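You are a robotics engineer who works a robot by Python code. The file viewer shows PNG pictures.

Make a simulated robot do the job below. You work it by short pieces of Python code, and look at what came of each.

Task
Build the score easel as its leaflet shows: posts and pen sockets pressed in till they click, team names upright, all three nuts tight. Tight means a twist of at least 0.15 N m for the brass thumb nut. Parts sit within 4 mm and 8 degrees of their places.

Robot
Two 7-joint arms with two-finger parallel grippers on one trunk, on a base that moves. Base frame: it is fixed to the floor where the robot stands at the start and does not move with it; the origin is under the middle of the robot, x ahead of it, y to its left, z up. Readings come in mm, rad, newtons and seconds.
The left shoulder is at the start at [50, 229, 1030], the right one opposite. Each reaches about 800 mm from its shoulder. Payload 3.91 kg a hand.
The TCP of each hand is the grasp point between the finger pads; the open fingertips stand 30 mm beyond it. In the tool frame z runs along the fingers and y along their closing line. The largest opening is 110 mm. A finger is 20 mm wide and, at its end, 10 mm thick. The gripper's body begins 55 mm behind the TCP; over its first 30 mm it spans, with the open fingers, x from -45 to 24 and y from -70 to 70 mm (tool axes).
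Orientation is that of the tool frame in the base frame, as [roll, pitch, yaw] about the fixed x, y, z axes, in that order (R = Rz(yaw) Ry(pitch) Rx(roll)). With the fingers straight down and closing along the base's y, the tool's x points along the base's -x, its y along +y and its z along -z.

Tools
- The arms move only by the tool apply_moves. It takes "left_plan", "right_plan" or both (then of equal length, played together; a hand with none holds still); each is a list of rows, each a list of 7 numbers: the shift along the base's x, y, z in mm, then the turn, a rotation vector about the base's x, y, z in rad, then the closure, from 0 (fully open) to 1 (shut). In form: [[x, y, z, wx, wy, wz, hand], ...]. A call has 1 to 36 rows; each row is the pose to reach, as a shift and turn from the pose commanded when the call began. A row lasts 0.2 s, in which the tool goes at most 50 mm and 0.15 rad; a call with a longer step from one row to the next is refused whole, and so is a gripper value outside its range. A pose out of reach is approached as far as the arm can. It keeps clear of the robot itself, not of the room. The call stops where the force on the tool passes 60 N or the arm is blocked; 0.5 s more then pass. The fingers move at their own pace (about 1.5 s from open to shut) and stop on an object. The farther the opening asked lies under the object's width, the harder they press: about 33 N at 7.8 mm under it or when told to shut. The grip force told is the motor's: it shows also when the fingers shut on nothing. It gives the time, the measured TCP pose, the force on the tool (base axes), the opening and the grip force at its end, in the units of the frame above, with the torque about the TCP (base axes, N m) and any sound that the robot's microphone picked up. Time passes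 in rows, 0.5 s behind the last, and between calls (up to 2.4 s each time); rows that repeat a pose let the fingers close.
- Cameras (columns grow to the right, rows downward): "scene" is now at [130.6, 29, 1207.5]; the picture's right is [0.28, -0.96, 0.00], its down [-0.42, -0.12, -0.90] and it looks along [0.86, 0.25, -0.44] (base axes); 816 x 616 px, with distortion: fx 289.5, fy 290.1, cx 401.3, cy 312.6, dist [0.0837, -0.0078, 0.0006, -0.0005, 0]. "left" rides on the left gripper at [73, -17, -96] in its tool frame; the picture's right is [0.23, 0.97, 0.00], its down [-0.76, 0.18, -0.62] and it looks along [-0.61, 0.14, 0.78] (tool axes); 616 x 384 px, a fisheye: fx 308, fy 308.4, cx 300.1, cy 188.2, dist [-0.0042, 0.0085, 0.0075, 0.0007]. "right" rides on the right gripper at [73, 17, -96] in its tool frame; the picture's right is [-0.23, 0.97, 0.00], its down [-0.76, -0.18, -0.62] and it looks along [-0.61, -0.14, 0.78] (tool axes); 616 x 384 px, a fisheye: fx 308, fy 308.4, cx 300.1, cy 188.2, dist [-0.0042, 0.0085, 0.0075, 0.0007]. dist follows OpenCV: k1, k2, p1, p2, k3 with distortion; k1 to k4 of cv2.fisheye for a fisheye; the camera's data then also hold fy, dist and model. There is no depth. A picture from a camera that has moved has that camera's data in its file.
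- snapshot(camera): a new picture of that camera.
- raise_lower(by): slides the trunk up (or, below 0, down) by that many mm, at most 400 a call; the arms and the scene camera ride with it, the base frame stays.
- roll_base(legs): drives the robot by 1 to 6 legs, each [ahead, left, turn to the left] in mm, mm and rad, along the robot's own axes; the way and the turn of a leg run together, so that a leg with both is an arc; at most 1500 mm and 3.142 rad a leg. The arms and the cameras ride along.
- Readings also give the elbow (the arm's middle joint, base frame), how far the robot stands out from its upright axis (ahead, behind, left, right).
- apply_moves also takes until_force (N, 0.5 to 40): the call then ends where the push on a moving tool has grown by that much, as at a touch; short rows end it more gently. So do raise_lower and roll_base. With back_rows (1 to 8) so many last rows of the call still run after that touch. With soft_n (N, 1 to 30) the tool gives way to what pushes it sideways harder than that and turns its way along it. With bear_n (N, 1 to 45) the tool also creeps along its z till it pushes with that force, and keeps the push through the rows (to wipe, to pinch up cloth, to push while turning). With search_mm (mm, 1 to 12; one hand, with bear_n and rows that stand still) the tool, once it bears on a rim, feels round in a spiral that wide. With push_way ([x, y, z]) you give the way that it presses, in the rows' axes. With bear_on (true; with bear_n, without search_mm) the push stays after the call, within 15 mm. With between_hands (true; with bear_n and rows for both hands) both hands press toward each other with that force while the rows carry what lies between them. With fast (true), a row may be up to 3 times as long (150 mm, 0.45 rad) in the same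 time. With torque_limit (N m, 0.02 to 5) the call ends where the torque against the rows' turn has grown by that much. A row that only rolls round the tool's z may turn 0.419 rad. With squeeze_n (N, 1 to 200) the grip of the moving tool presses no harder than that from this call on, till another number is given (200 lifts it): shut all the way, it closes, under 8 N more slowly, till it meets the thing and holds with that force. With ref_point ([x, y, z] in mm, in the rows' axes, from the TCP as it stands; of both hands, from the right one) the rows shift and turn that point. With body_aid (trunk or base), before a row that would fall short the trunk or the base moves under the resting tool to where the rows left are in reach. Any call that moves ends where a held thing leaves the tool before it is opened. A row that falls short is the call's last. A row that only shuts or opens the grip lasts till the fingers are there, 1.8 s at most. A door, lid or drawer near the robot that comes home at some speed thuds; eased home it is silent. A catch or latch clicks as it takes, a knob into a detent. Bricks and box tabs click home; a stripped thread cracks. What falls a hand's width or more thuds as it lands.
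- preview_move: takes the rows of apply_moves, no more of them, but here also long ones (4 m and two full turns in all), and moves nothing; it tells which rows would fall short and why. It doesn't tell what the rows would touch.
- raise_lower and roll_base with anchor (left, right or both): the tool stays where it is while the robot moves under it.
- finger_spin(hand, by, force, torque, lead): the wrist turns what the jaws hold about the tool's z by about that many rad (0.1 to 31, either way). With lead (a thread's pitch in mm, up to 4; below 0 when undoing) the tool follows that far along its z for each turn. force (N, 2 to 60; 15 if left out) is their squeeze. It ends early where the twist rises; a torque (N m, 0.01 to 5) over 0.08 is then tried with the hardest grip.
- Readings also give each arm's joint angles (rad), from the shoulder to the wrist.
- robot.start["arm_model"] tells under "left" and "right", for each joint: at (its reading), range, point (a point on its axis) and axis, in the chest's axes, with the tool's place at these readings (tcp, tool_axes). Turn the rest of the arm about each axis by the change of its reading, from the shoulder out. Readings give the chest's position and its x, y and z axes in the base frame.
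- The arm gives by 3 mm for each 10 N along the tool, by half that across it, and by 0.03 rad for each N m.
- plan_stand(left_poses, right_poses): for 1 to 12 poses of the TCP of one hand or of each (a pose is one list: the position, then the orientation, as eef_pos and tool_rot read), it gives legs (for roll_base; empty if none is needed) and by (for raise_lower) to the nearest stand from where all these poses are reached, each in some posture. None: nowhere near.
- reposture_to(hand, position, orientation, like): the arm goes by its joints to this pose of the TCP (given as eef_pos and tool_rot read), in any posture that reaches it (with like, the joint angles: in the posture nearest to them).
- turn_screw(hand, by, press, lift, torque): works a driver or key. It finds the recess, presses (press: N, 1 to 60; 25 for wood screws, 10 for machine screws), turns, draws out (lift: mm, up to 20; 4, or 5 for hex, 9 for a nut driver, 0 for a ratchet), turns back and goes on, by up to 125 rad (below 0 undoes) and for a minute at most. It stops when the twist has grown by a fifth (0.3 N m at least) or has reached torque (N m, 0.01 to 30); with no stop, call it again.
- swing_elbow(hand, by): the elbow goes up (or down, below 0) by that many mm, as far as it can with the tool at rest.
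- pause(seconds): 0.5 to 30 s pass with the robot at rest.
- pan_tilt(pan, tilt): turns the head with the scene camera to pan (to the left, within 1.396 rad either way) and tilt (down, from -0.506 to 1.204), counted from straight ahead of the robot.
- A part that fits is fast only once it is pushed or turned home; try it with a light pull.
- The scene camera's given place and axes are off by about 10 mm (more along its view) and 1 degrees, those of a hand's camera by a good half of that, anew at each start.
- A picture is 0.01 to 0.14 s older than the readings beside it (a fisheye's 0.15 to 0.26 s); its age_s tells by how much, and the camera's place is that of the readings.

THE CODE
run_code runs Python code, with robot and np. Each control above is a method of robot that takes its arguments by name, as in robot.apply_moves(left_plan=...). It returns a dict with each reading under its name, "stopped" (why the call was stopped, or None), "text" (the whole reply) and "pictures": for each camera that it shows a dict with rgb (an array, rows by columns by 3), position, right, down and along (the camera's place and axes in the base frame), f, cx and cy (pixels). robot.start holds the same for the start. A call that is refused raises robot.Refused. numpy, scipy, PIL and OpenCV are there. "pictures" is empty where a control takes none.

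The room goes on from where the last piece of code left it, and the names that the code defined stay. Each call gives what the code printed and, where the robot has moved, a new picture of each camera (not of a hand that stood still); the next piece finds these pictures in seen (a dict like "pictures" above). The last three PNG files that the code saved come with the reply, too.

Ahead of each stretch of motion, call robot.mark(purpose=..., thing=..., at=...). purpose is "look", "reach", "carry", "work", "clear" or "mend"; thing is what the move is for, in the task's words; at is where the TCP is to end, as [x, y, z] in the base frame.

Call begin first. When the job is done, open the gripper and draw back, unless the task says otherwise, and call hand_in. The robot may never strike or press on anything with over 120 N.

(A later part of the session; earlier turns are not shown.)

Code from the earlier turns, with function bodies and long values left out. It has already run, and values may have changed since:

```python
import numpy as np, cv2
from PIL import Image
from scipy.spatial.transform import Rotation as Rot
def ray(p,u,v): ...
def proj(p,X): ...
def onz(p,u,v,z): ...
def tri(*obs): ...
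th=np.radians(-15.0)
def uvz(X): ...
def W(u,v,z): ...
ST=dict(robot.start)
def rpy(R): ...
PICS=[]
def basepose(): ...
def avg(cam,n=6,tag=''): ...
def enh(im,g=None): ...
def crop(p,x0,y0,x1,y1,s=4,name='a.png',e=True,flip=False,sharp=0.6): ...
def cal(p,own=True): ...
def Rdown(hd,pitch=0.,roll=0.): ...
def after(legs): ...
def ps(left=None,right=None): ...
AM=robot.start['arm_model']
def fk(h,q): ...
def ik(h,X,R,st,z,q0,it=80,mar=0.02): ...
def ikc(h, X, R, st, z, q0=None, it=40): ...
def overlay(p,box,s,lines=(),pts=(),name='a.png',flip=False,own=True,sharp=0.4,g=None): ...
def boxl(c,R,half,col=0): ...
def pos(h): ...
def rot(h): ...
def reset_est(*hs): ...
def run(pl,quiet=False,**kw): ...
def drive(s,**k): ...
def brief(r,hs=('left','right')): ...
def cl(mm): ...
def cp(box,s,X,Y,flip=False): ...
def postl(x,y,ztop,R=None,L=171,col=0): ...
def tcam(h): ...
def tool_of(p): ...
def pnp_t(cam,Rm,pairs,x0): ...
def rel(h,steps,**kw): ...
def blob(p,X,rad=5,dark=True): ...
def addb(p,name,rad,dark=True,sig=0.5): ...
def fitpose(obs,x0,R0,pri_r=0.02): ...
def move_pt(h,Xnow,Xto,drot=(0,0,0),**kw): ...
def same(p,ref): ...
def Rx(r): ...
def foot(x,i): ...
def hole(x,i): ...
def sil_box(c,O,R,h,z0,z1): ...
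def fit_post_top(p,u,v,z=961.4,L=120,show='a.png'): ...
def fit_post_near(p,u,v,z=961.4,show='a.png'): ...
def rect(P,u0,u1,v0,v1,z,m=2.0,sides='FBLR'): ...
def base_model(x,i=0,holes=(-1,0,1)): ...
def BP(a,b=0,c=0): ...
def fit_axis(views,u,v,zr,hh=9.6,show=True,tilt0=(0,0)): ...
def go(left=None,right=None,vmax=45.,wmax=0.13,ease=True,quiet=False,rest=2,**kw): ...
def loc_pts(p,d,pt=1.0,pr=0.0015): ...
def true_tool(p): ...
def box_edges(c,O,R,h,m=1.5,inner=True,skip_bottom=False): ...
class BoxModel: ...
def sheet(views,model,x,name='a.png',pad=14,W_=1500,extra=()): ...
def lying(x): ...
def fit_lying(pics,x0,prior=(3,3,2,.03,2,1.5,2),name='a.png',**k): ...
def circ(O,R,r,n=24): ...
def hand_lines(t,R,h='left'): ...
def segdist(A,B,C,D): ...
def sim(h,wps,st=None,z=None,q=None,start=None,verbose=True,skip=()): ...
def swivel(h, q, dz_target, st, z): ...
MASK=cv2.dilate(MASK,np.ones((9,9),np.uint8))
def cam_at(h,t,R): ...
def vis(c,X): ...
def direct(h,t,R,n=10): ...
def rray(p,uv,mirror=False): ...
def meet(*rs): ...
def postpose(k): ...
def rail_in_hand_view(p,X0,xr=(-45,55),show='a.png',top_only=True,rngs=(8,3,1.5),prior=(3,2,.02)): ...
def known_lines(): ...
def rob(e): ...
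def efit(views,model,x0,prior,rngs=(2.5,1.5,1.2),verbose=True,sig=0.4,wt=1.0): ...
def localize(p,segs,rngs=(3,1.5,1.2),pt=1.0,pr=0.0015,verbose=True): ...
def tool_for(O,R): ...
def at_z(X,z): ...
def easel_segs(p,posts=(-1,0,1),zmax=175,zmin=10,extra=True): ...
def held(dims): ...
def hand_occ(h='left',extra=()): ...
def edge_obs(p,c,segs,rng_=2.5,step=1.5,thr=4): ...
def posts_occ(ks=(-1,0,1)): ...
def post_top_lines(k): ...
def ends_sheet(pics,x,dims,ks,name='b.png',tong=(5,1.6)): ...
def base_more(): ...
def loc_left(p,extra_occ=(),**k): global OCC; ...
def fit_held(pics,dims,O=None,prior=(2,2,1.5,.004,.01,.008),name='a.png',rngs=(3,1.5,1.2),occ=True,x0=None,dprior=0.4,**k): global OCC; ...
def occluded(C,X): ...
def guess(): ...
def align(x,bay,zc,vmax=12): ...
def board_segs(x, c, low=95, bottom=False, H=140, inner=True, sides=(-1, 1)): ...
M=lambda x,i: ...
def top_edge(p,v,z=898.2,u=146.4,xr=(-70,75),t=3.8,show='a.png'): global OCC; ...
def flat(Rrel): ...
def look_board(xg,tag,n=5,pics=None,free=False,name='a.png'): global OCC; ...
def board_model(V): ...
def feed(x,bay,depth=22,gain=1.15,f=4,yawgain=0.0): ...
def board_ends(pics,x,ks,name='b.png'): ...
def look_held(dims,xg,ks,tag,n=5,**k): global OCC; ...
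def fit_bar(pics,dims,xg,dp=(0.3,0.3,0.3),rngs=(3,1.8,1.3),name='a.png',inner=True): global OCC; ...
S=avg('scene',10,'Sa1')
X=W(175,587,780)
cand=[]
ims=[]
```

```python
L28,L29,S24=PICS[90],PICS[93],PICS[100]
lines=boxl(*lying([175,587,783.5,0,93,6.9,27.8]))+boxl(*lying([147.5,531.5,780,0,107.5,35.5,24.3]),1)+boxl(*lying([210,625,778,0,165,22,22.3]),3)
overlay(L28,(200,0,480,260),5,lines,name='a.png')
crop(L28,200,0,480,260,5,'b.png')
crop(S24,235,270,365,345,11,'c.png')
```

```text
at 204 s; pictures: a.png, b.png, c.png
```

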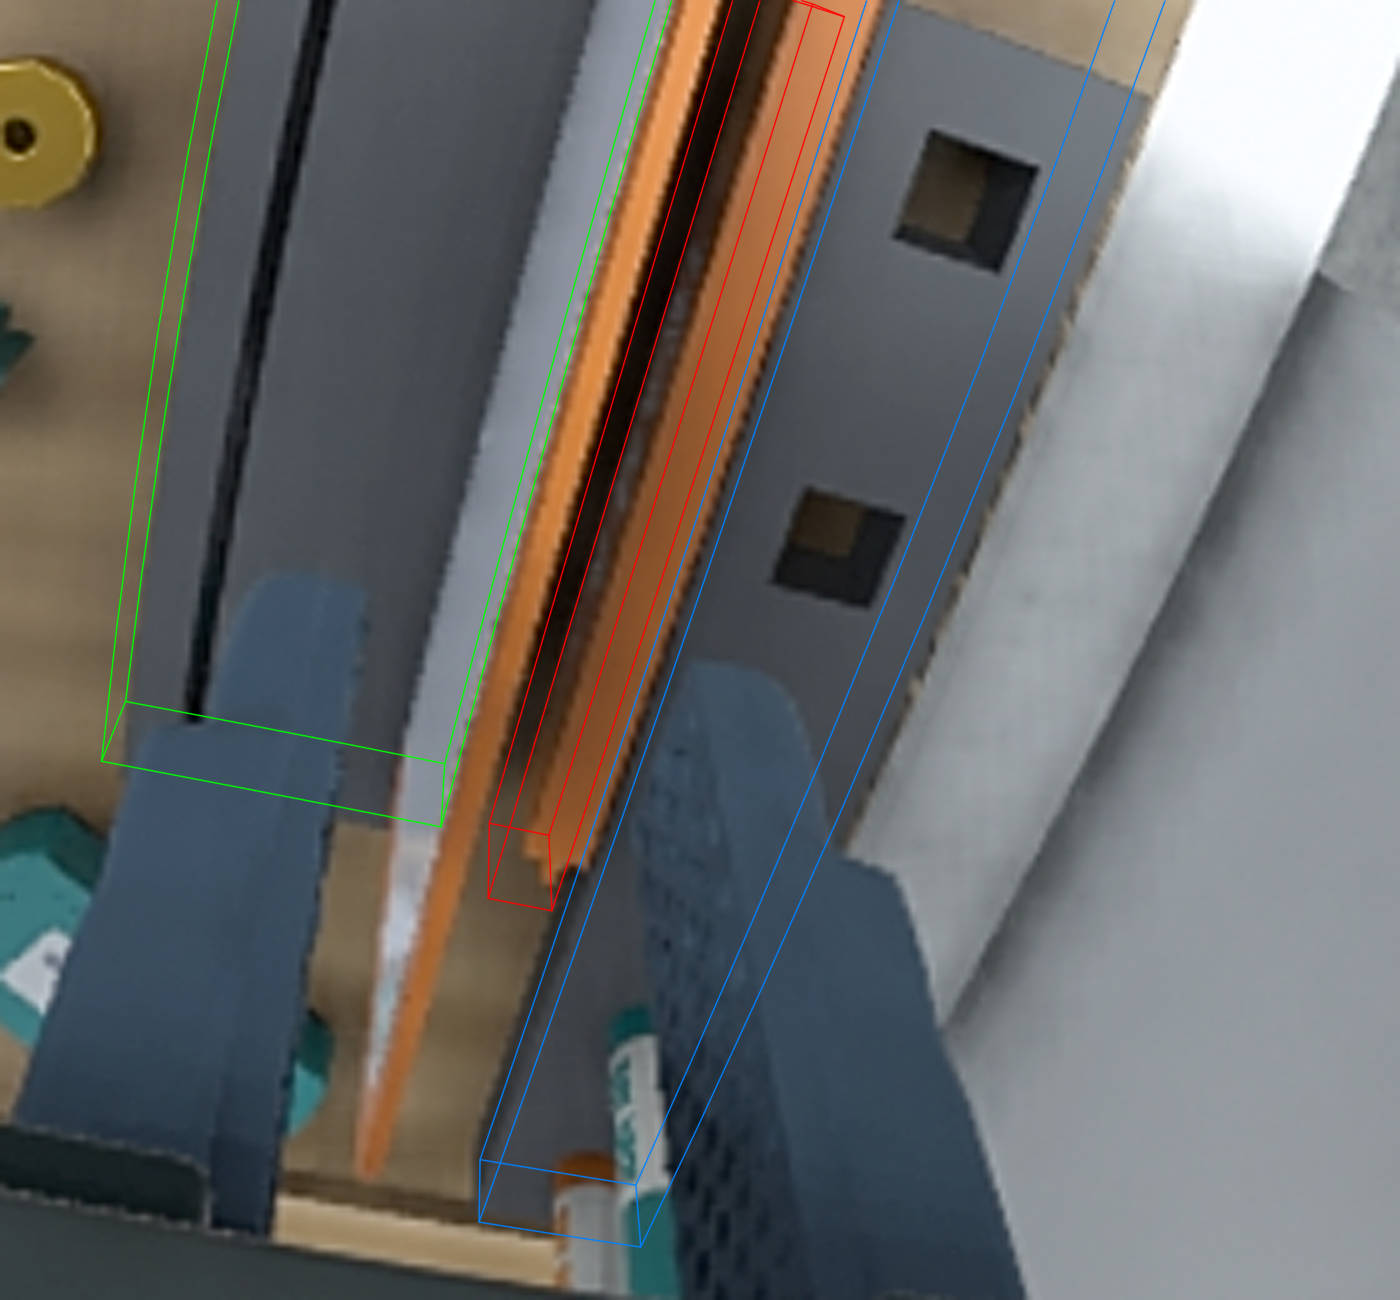

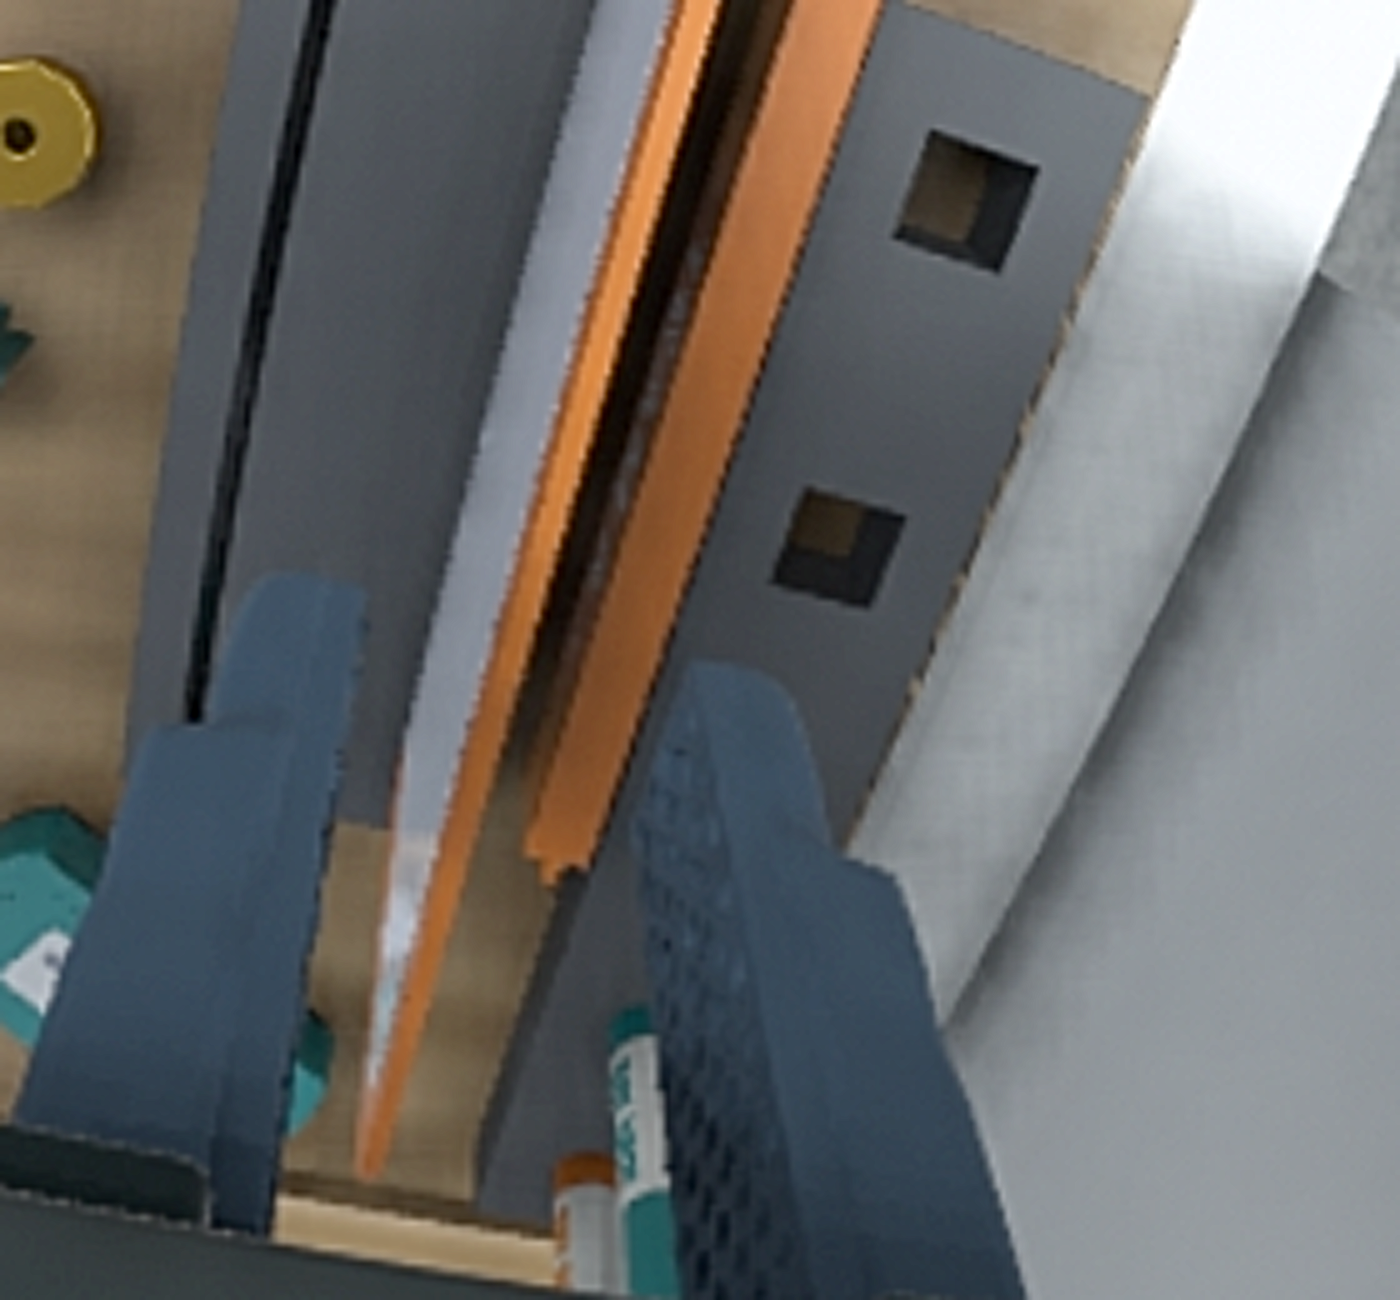

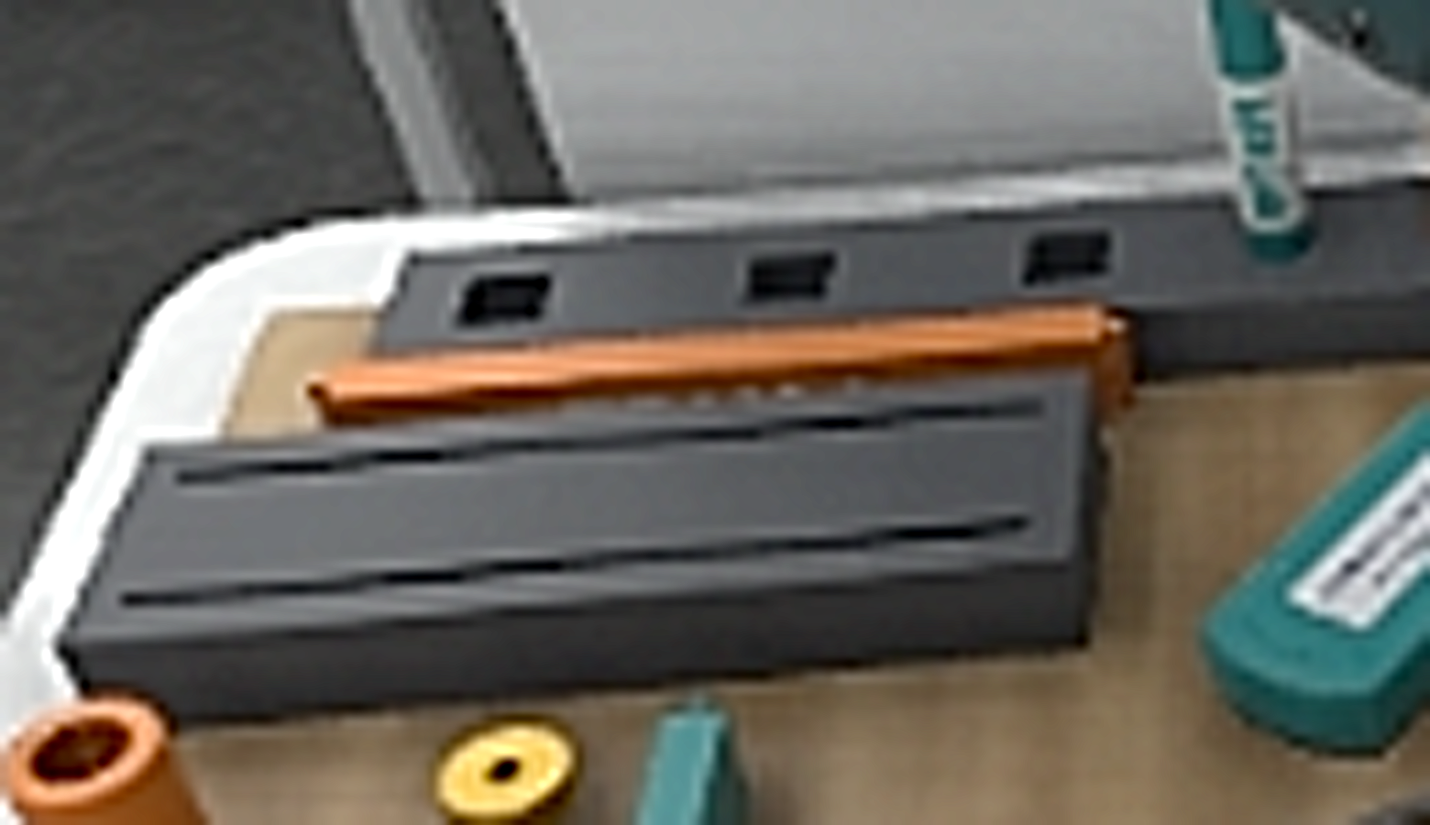

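```python
OCC=hand_occ()+hand_occ('right')[:3]; localize(S24,easel_segs(S24,posts=(-1,0))); OCC=[]
a=lambda X,Y:(200+(X+.5)/5-.5,(Y+.5)/5-.5); b=lambda X,Y:(235+(X+.5)/11-.5,270+(Y+.5)/11-.5)
cL,cS=cal(L28),cal(S24)
for n,pa,pb in [('prBL',(1148,95),(408,252)),('h1',(966,203),(506,297)),('h2',(838,548),(790,275)),('stripRB',(588,868),(1098,305)),('stripRF',(526,853),(1095,335)),('nutB',(18,133),(503,769))]:
    X,e=tri((cL,*a(*pa)),(cS,*b(*pb))); print(n,uvz(X),e)
for n,pa,z in [('strip RF',(526,853),783.5),('strip RB',(588,868),783.5),('strip front mid',(660,420),783.5),('strip back mid',(750,420),783.5),('strip front top',(793,0),783.5),('strip back top',(880,0),783.5)]:
    print(n,uvz(onz(cL,*a(*pa),z)))
for z in(778,781,784):
    print(z,[uvz(onz(cL,*a(*pa),z))[:2].round(1).tolist() for pa in[(1148,95),(890,2),(588,875),(480,1180),(335,823),(125,790),(238,0)]])
    print('  S',[uvz(onz(cS,*b(*pb),z))[:2].round(1).tolist() for pb in[(408,252),(148,448),(1092,370),(1085,560),(57,645),(335,366),(328,397),(1098,305),(1095,335),(1140,313),(1430,293)]])
crop(L29,200,0,480,260,5,'b.png')
```

```text
loc S24 606 med 0.11 [-0.5   0.17 -0.1 ] [-0.04  0.03  0.06]
prBL [ 76.13 649.43 779.15] [array([-0.1, -0.3]), array([ 0.1, -0.1])]
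h1 [105.77 624.38 780.74] [array([-0.1, -0.5]), array([ 0.1, -0.1])]
h2 [175.26 624.73 780.54] [array([0., 0.]), array([-0.,  0.])]
stripRB [255.48 598.35 783.3 ] [array([-0.1, -0.2]), array([ 0. , -0.1])]
stripRF [255.29 585.25 783.35] [array([0.1, 0.2]), array([-0.1,  0.1])]
nutB [133.57 463.3  769.4 ] [array([-0.2, -0.5]), array([ 0.2, -0.1])]
strip RF [254.92 585.05 783.5 ]
strip RB [255.53 598.43 783.5 ]
strip front mid [159.04 584.92 783.5 ]
strip back mid [154.79 600.2  783.5 ]
strip front top [ 81.97 585.24 783.5 ]
strip back top [ 77.45 598.7  783.5 ]
778 [[76.4, 650.1], [77.2, 601.7], [261.1, 600.2], [359.2, 599.7], [260.6, 545.8], [262.5, 501.4], [103.6, 499.2]]
  S [[75.2, 650.8], [32.0, 576.5], [254.3, 578.3], [257.2, 506.3], [31.8, 507.4], [68.1, 603.8], [69.3, 591.3], [254.1, 605.2], [254.1, 592.6], [265.0, 600.4], [339.0, 599.4]]
781 [[76.4, 648.8], [77.2, 601.0], [259.0, 599.5], [356.0, 599.0], [258.5, 545.7], [260.3, 501.8], [103.3, 499.6]]
  S [[77.0, 646.5], [34.0, 572.7], [255.0, 574.4], [257.9, 502.9], [33.9, 504.0], [69.9, 599.8], [71.2, 587.4], [254.8, 601.2], [254.8, 588.7], [265.6, 596.4], [339.2, 595.4]]
784 [[76.4, 647.5], [77.2, 600.2], [256.9, 598.8], [352.8, 598.3], [256.4, 545.6], [258.2, 502.2], [103.0, 500.1]]
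  S [[78.8, 642.2], [36.1, 568.8], [255.7, 570.6], [258.7, 499.5], [36.0, 500.5], [71.8, 595.8], [73.0, 583.4], [255.6, 597.2], [255.6, 584.7], [266.3, 592.4], [339.4, 591.4]]
at 204 s; pictures: b.png
```

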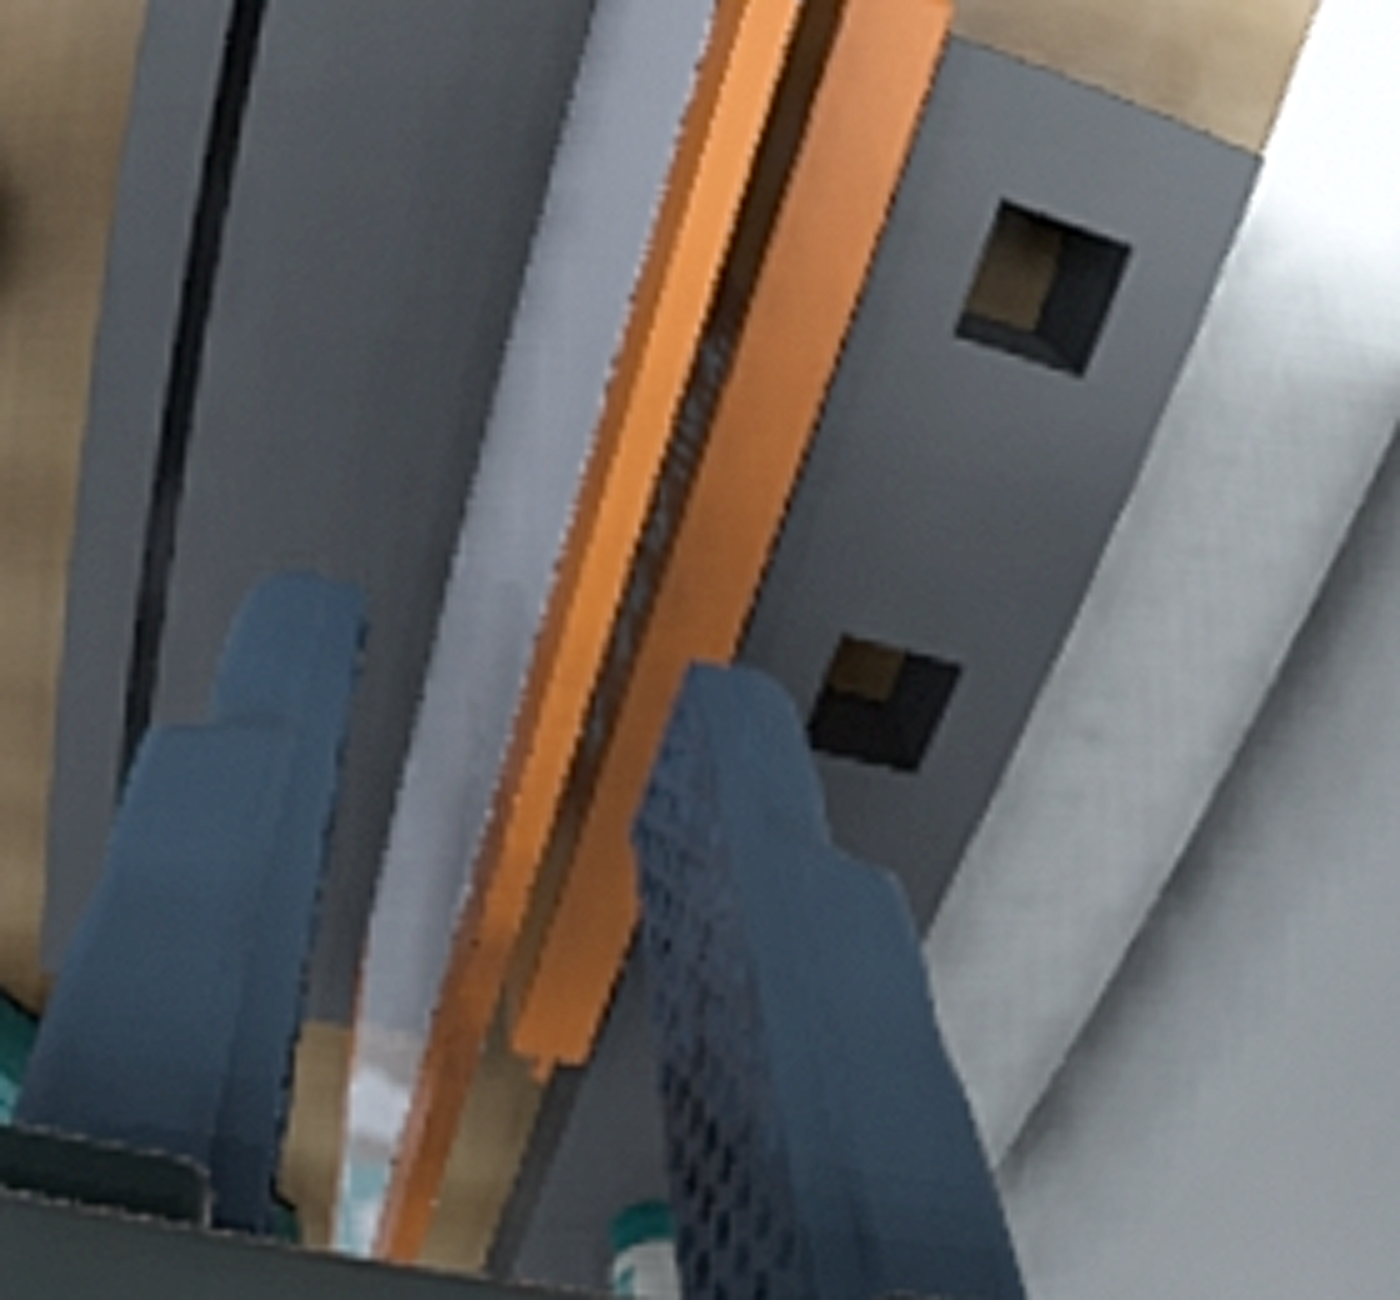

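```python
print(ST['chest position'],basepose(),ST.get('trunk travel'),[ (k,ST[k]) for k in ST if k.startswith('stands')])
# finger outline in tool frame from L28 (plane x=+10)
tc=tcam('left')
def ontool(px,xp=10):
    d=ray(tc,*px); return tc['position']+d*(xp-tc['position'][0])/d[0]
for n,pa in [('tip in',(362,585)),('tip out',(262,578)),('tip out2',(232,620)),('step in',(215,722)),('step out',(155,730)),('up out',(20,1120)),('in',(275,1230)),('R tip in',(690,662)),('R tip out',(760,668)),('R out2',(800,720)),('R step in',(835,850)),('R step out',(893,875))]:
    print(n,ontool(a(*pa)).round(1))
```

```text
[801.7, -426.7, 1133.7] (802.8, -427.6, 0.852) None [('stands out', [484.0, 295.0, 295.0, 585.0])]
tip in [ 10.  -15.5  29.6]
tip out [ 10.  -24.1  27.2]
tip out2 [ 10.  -25.4  18.5]
step in [ 10.  -24.2   2.5]
step out [ 10.  -28.2  -0. ]
up out [ 10.  -28.2 -39. ]
in [ 10.  -14.3 -43.1]
R tip in [10.  14.3 28.4]
R tip out [10.  21.3 30.5]
R out2 [10.  23.8 22.2]
R step in [10.  23.4  2.3]
R step out [10.  28.   0.5]
at 204 s; pictures: none, as the robot has not moved
```

```python
st=basepose()
for z in (1133,1080,1030,980):
    for u in (65,20,-25):
        out=[]
        for pit in (0,):
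            r_=ikc('left',W(u,592,797),Rdown(0,pit),st,z,q0=np.array(ST['left_joint angles']))
            out.append(None if r_ is None else (round(r_[0],2),r_[1],r_[2].round(2).tolist(),uvz(r_[3][3]).round().tolist()))
        print(z,u,out)
for z in (1133,1080,1030,980):
    r_=ikc('left',W(430,143.3,1015),Rdown(0,0),st,z,q0=np.array(ST['left_joint angles'])); print(z,'bayL',None if r_ is None else (round(r_[0],2),r_[1],r_[2].round(2).tolist(),uvz(r_[3][3]).round().tolist()))
print(np.array(AM['left']['range']))
```

```text
1133 65 [None]
1133 20 [None]
1133 -25 [None]
1080 65 [None]
1080 20 [None]
1080 -25 [None]
1030 65 [None]
1030 20 [None]
1030 -25 [None]
980 65 [None]
980 20 [None]
980 -25 [None]
1133 bayL (np.float64(0.36), 4, [2.09, 0.56, -1.85, 2.15, 1.95, -1.35, 0.38], [150.0, 235.0, 1264.0])
1080 bayL (np.float64(0.42), 4, [2.23, 0.56, -1.83, 2.09, 2.11, -1.41, 0.31], [141.0, 216.0, 1244.0])
1030 bayL (np.float64(0.51), 4, [2.33, 0.55, -1.79, 2.01, 2.23, -1.5, 0.24], [135.0, 201.0, 1215.0])
980 bayL (np.float64(0.42), 6, [2.42, 0.53, -1.77, 1.9, 2.33, -1.59, 0.18], [133.0, 184.0, 1186.0])
[[-1.15  2.97]
 [-0.4   2.57]
 [-2.57  2.57]
 [ 0.03  2.51]
 [-2.86  2.86]
 [-2.01  2.01]
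 [-3.    3.  ]]
at 204 s; pictures: none, as the robot has not moved
```

```python
q=np.array(ST['left_joint angles']); p_,R_,P_,ax_=fk('left',q)
print('upper',np.linalg.norm(P_[3]-P_[1]),'fore',np.linalg.norm(P_[5]-P_[3]),'hand',np.linalg.norm(p_-P_[5]))
q0=q.copy(); q0[3]=0.45; P2=fk('left',q0)[2]; print('sh-wrist at q4=.45',np.linalg.norm(P2[5]-P2[1])); q0[3]=0.2; P2=fk('left',q0)[2]; print(np.linalg.norm(P2[5]-P2[1])); q0[3]=0.8; P2=fk('left',q0)[2]; print(np.linalg.norm(P2[5]-P2[1]))
qq,e,P=ik('left',pos('left'),rot('left'),basepose(),1133.7,q); print('shoulder',uvz(P[1]),'wrist',uvz(P[5]))
def pose(X,R): return [float(v) for v in np.r_[X,Rot.from_matrix(R).as_euler('xyz')]]
ps(left=[pose(W(65,592,797),Rdown(0)),pose(W(0,592,797),Rdown(0)),pose(W(65,592,860),Rdown(0))])
ps(left=[pose(W(65,592,797),Rdown(0)),pose(W(0,592,797),Rdown(0)),pose(W(65,592,860),Rdown(0)),pose(W(430,143,1030),Rdown(0)),pose(W(430,143,982),Rdown(0))])
print(robot.start['text'][:3000])
```

```text
upper 310.6513994475442 fore 300.65022736118726 hand 190.0000249608465
sh-wrist at q4=.45 603.5449444681316
610.9380841151045
577.4305332340557
shoulder [ 176.06  -45.15 1133.7 ] wrist [ 636.14  145.49 1172.3 ]
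legs: [[75.0, 750.0, 0.0], [0.0, 0.0, -0.524]] | by: 0.0
   -> (array([-280.44,  207.18]), np.float64(33.793015680291))
legs: [[-150.0, 600.0, 0.0], [0.0, 0.0, -1.571]] | by: -100.0
   -> (array([-245.12,  -60.92]), np.float64(-26.19566546990619))
t: 0.0
left_eef_pos: [388.6, 400.6, 1023.0]
left_tool_rot: [-3.141, 0.001, 3.142]
left_ft_force: [-0.7, -0.2, -0.1]
left_torque: [0.0, -0.02, 0.02]
left_opening: 110.2
left_gripper_force: 0.0
left_joint angles: [2.068, 1.276, -1.571, 1.749, 1.813, -2.011, 0.527]
left_elbow: [148.0, 520.3, 1080.2]
right_eef_pos: [416.6, -10.2, 1033.5]
right_tool_rot: [-3.141, -0.001, -3.141]
right_ft_force: [0.5, 0.1, 0.8]
right_torque: [0.0, 0.0, -0.01]
right_opening: 110.0
right_gripper_force: 0.0
right_joint angles: [1.908, 0.25, -1.379, 1.527, -1.243, 1.848, -1.785]
right_elbow: [336.6, -288.0, 1135.1]
trunk travel left (down, up): [-250.0, 253.0]
robot x, y, heading: [-0.3, 0.7, 0.0]
stands out: [461.0, 295.0, 579.0, 348.0]
chest position: [0.6, 0.1, 1029.9]
chest axes: [[1.0, 0.0, 0.0], [0.0, 1.0, 0.0], [0.0, 0.0, 1.0]]
head pan, tilt: [0.279, 0.456]
at 204 s; pictures: scene
```

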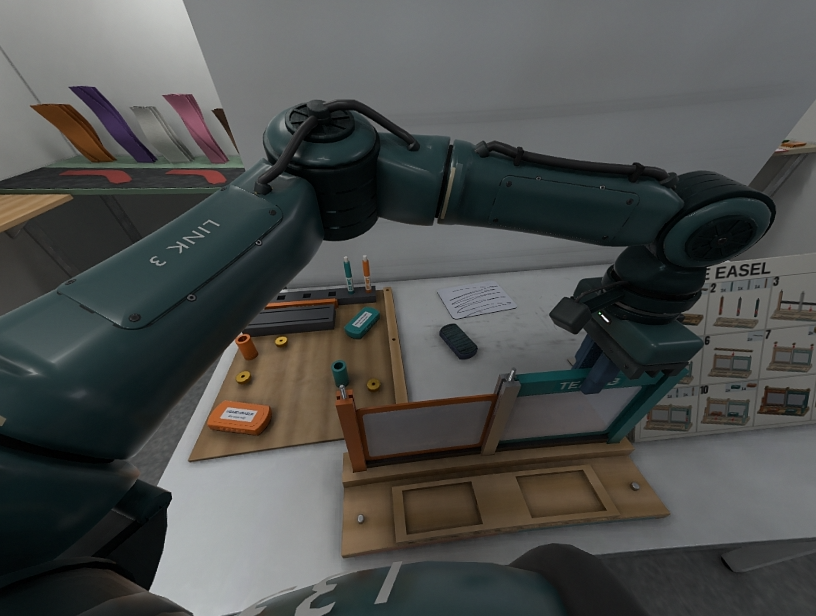

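```python
def probe2(u,v,hd,z=1030,ext=770):
    O=W(u,v,0); h=np.radians(hd)+th
    Rz=Rot.from_euler('z',h).as_matrix(); Ls=[];Rs=[]
    for sg,lst in((1,Ls),(-1,Rs)):
        for ang in (5,85):
            d=Rz@np.array([np.cos(np.radians(ang)),sg*np.sin(np.radians(ang)),0]); X=O+Rz@np.array([50,sg*229,z])+ext*d
            lst.append(pose(X,Rdown(hd+sg*ang,89)))
    r=robot.plan_stand(left_poses=Ls,right_poses=Rs)
    print('want',(u,v,hd,z),'got',None if r.get('legs') is None else after(r['legs']),r.get('by'))
b=basepose()
def off(a_,l_,t_):
    c,s=np.cos(b[2]),np.sin(b[2]); O=uvz([b[0]+c*a_-s*l_,b[1]+s*a_+c*l_,0]); return round(O[0]),round(O[1]),round(np.degrees(b[2]+t_-th),1)
for a_,l_,t_ in [(0,0,-0.524),(0,75,-0.524),(-75,75,-0.524),(-75,150,-0.524),(-75,0,-0.524),(-150,75,-0.524),(-150,150,-0.524),(0,75,0),(-75,75,0),(-75,0,0)]:
    probe2(*off(a_,l_,t_),z=1133)
```

```text
want (360, -191, np.float64(33.8), 1133) got None None
want (292, -158, np.float64(33.8), 1133) got None None
want (259, -225, np.float64(33.8), 1133) got None None
want (192, -192, np.float64(33.8), 1133) got None None
want (326, -258, np.float64(33.8), 1133) got None None
want (226, -293, np.float64(33.8), 1133) got None None
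want (159, -259, np.float64(33.8), 1133) got None None
want (292, -158, np.float64(63.8), 1133) got None None
want (259, -225, np.float64(63.8), 1133) got None None
want (326, -258, np.float64(63.8), 1133) got (array([ 359.5 , -191.06]), np.float64(63.81600414514614)) 0.0
at 204 s; pictures: scene
```

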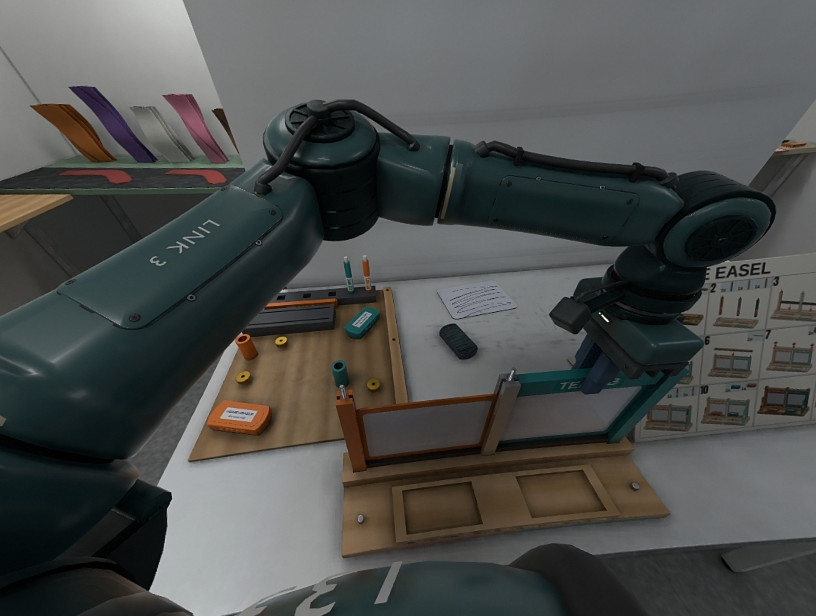

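```python
ims=[]
for i in [0,1,2,3,4,5,6,7,8,9,12,13,16,17,26,29,32,35]:
    p=PICS[i]; im=cv2.resize(enh(p['rgb']),(500,340),interpolation=cv2.INTER_AREA); cv2.putText(im,f"{i} {p['tag']} {p['cam']} {uvz(p['position']).round().astype(int)}",(5,20),0,0.6,(255,0,0),2); ims.append(im)
Image.fromarray(np.vstack([np.hstack(ims[k:k+3]) for k in range(0,9,3)])).save('a.png')
Image.fromarray(np.vstack([np.hstack(ims[k:k+3]) for k in range(9,18,3)])).save('b.png')
```

```text
at 204 s; pictures: a.png, b.png
```

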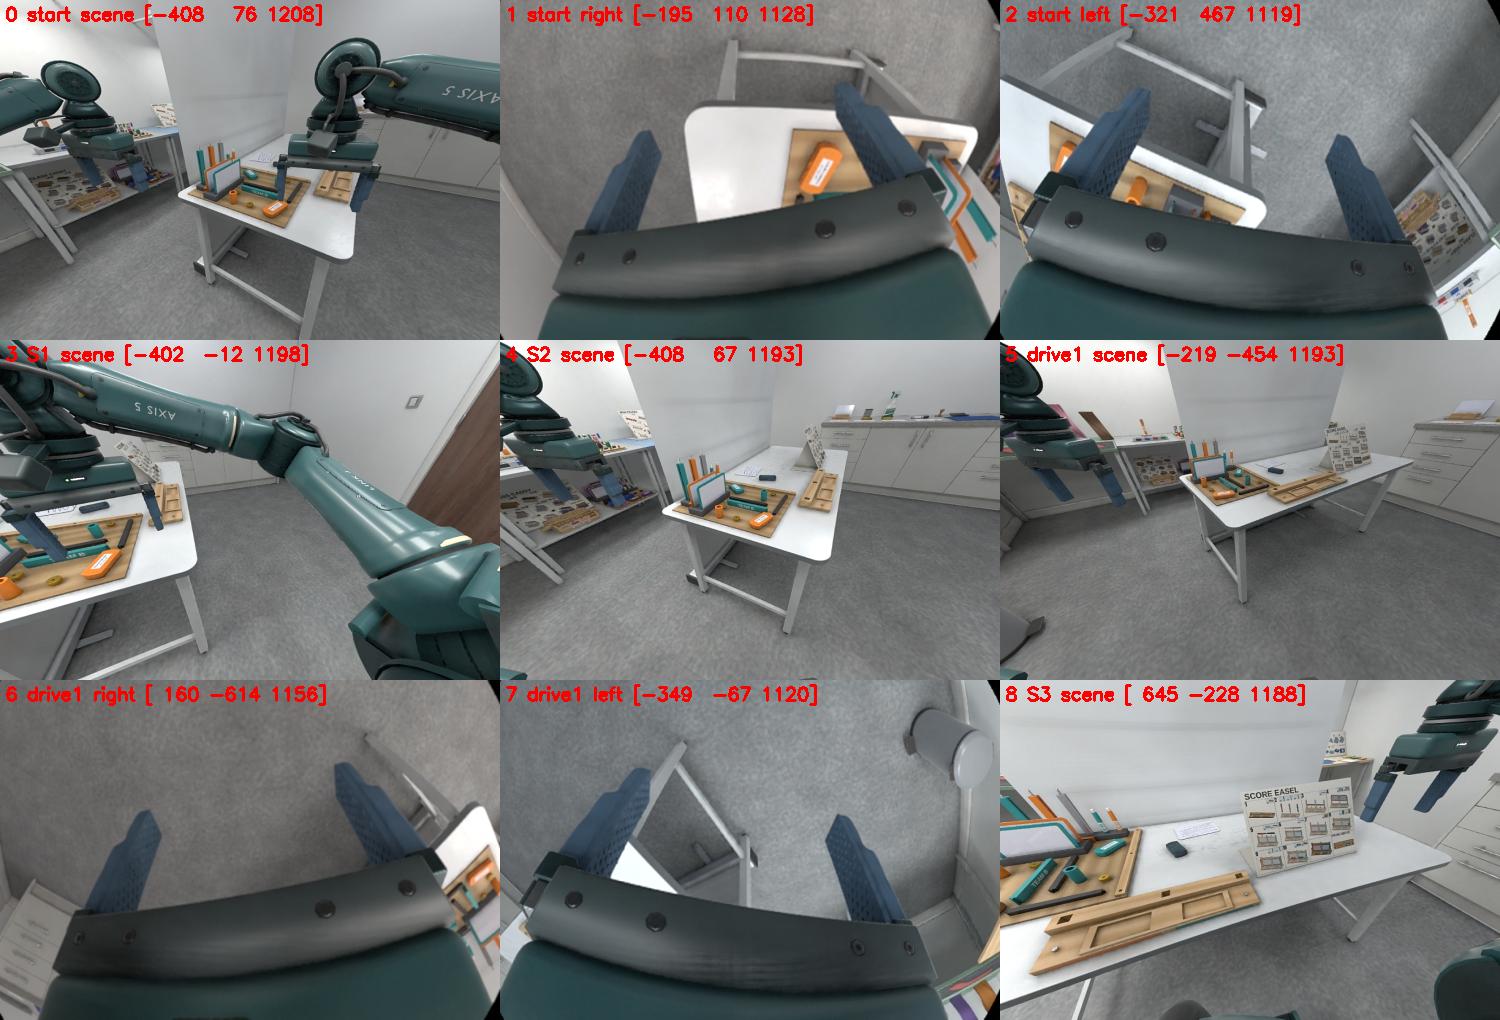

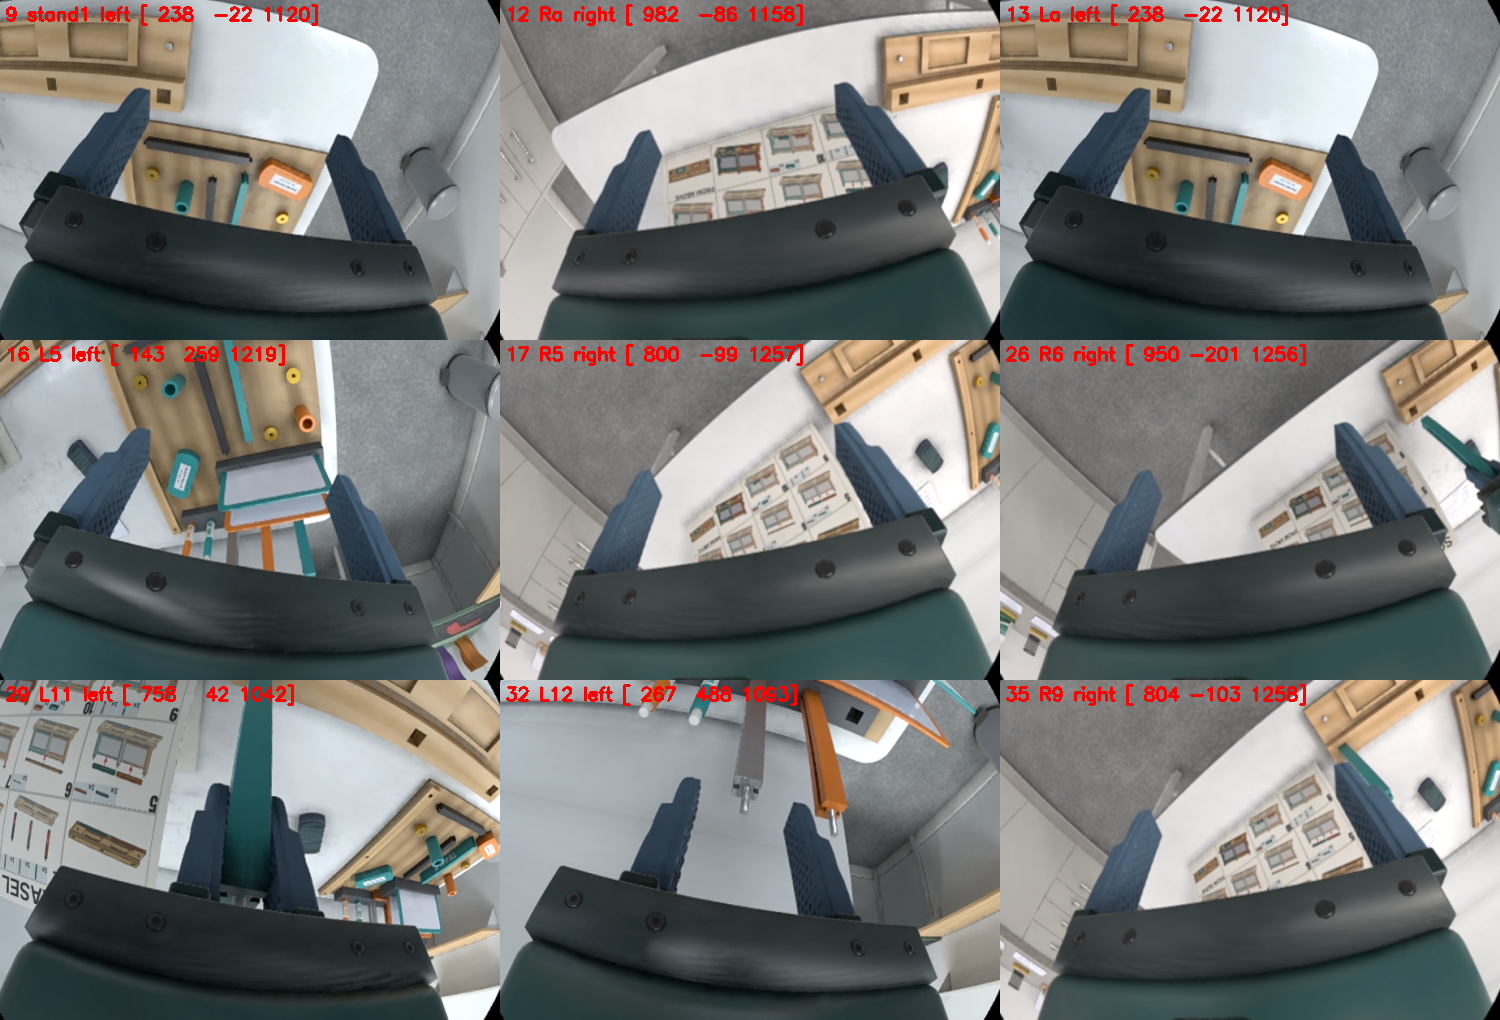

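```python
crop(PICS[4],250,200,650,616,3,'a.png'); crop(PICS[5],250,200,650,616,3,'b.png')
S=PICS[-1]; crop(PICS[110],300,480,816,616,3,'c.png')
```

```text
at 204 s; pictures: a.png, b.png, c.png
```

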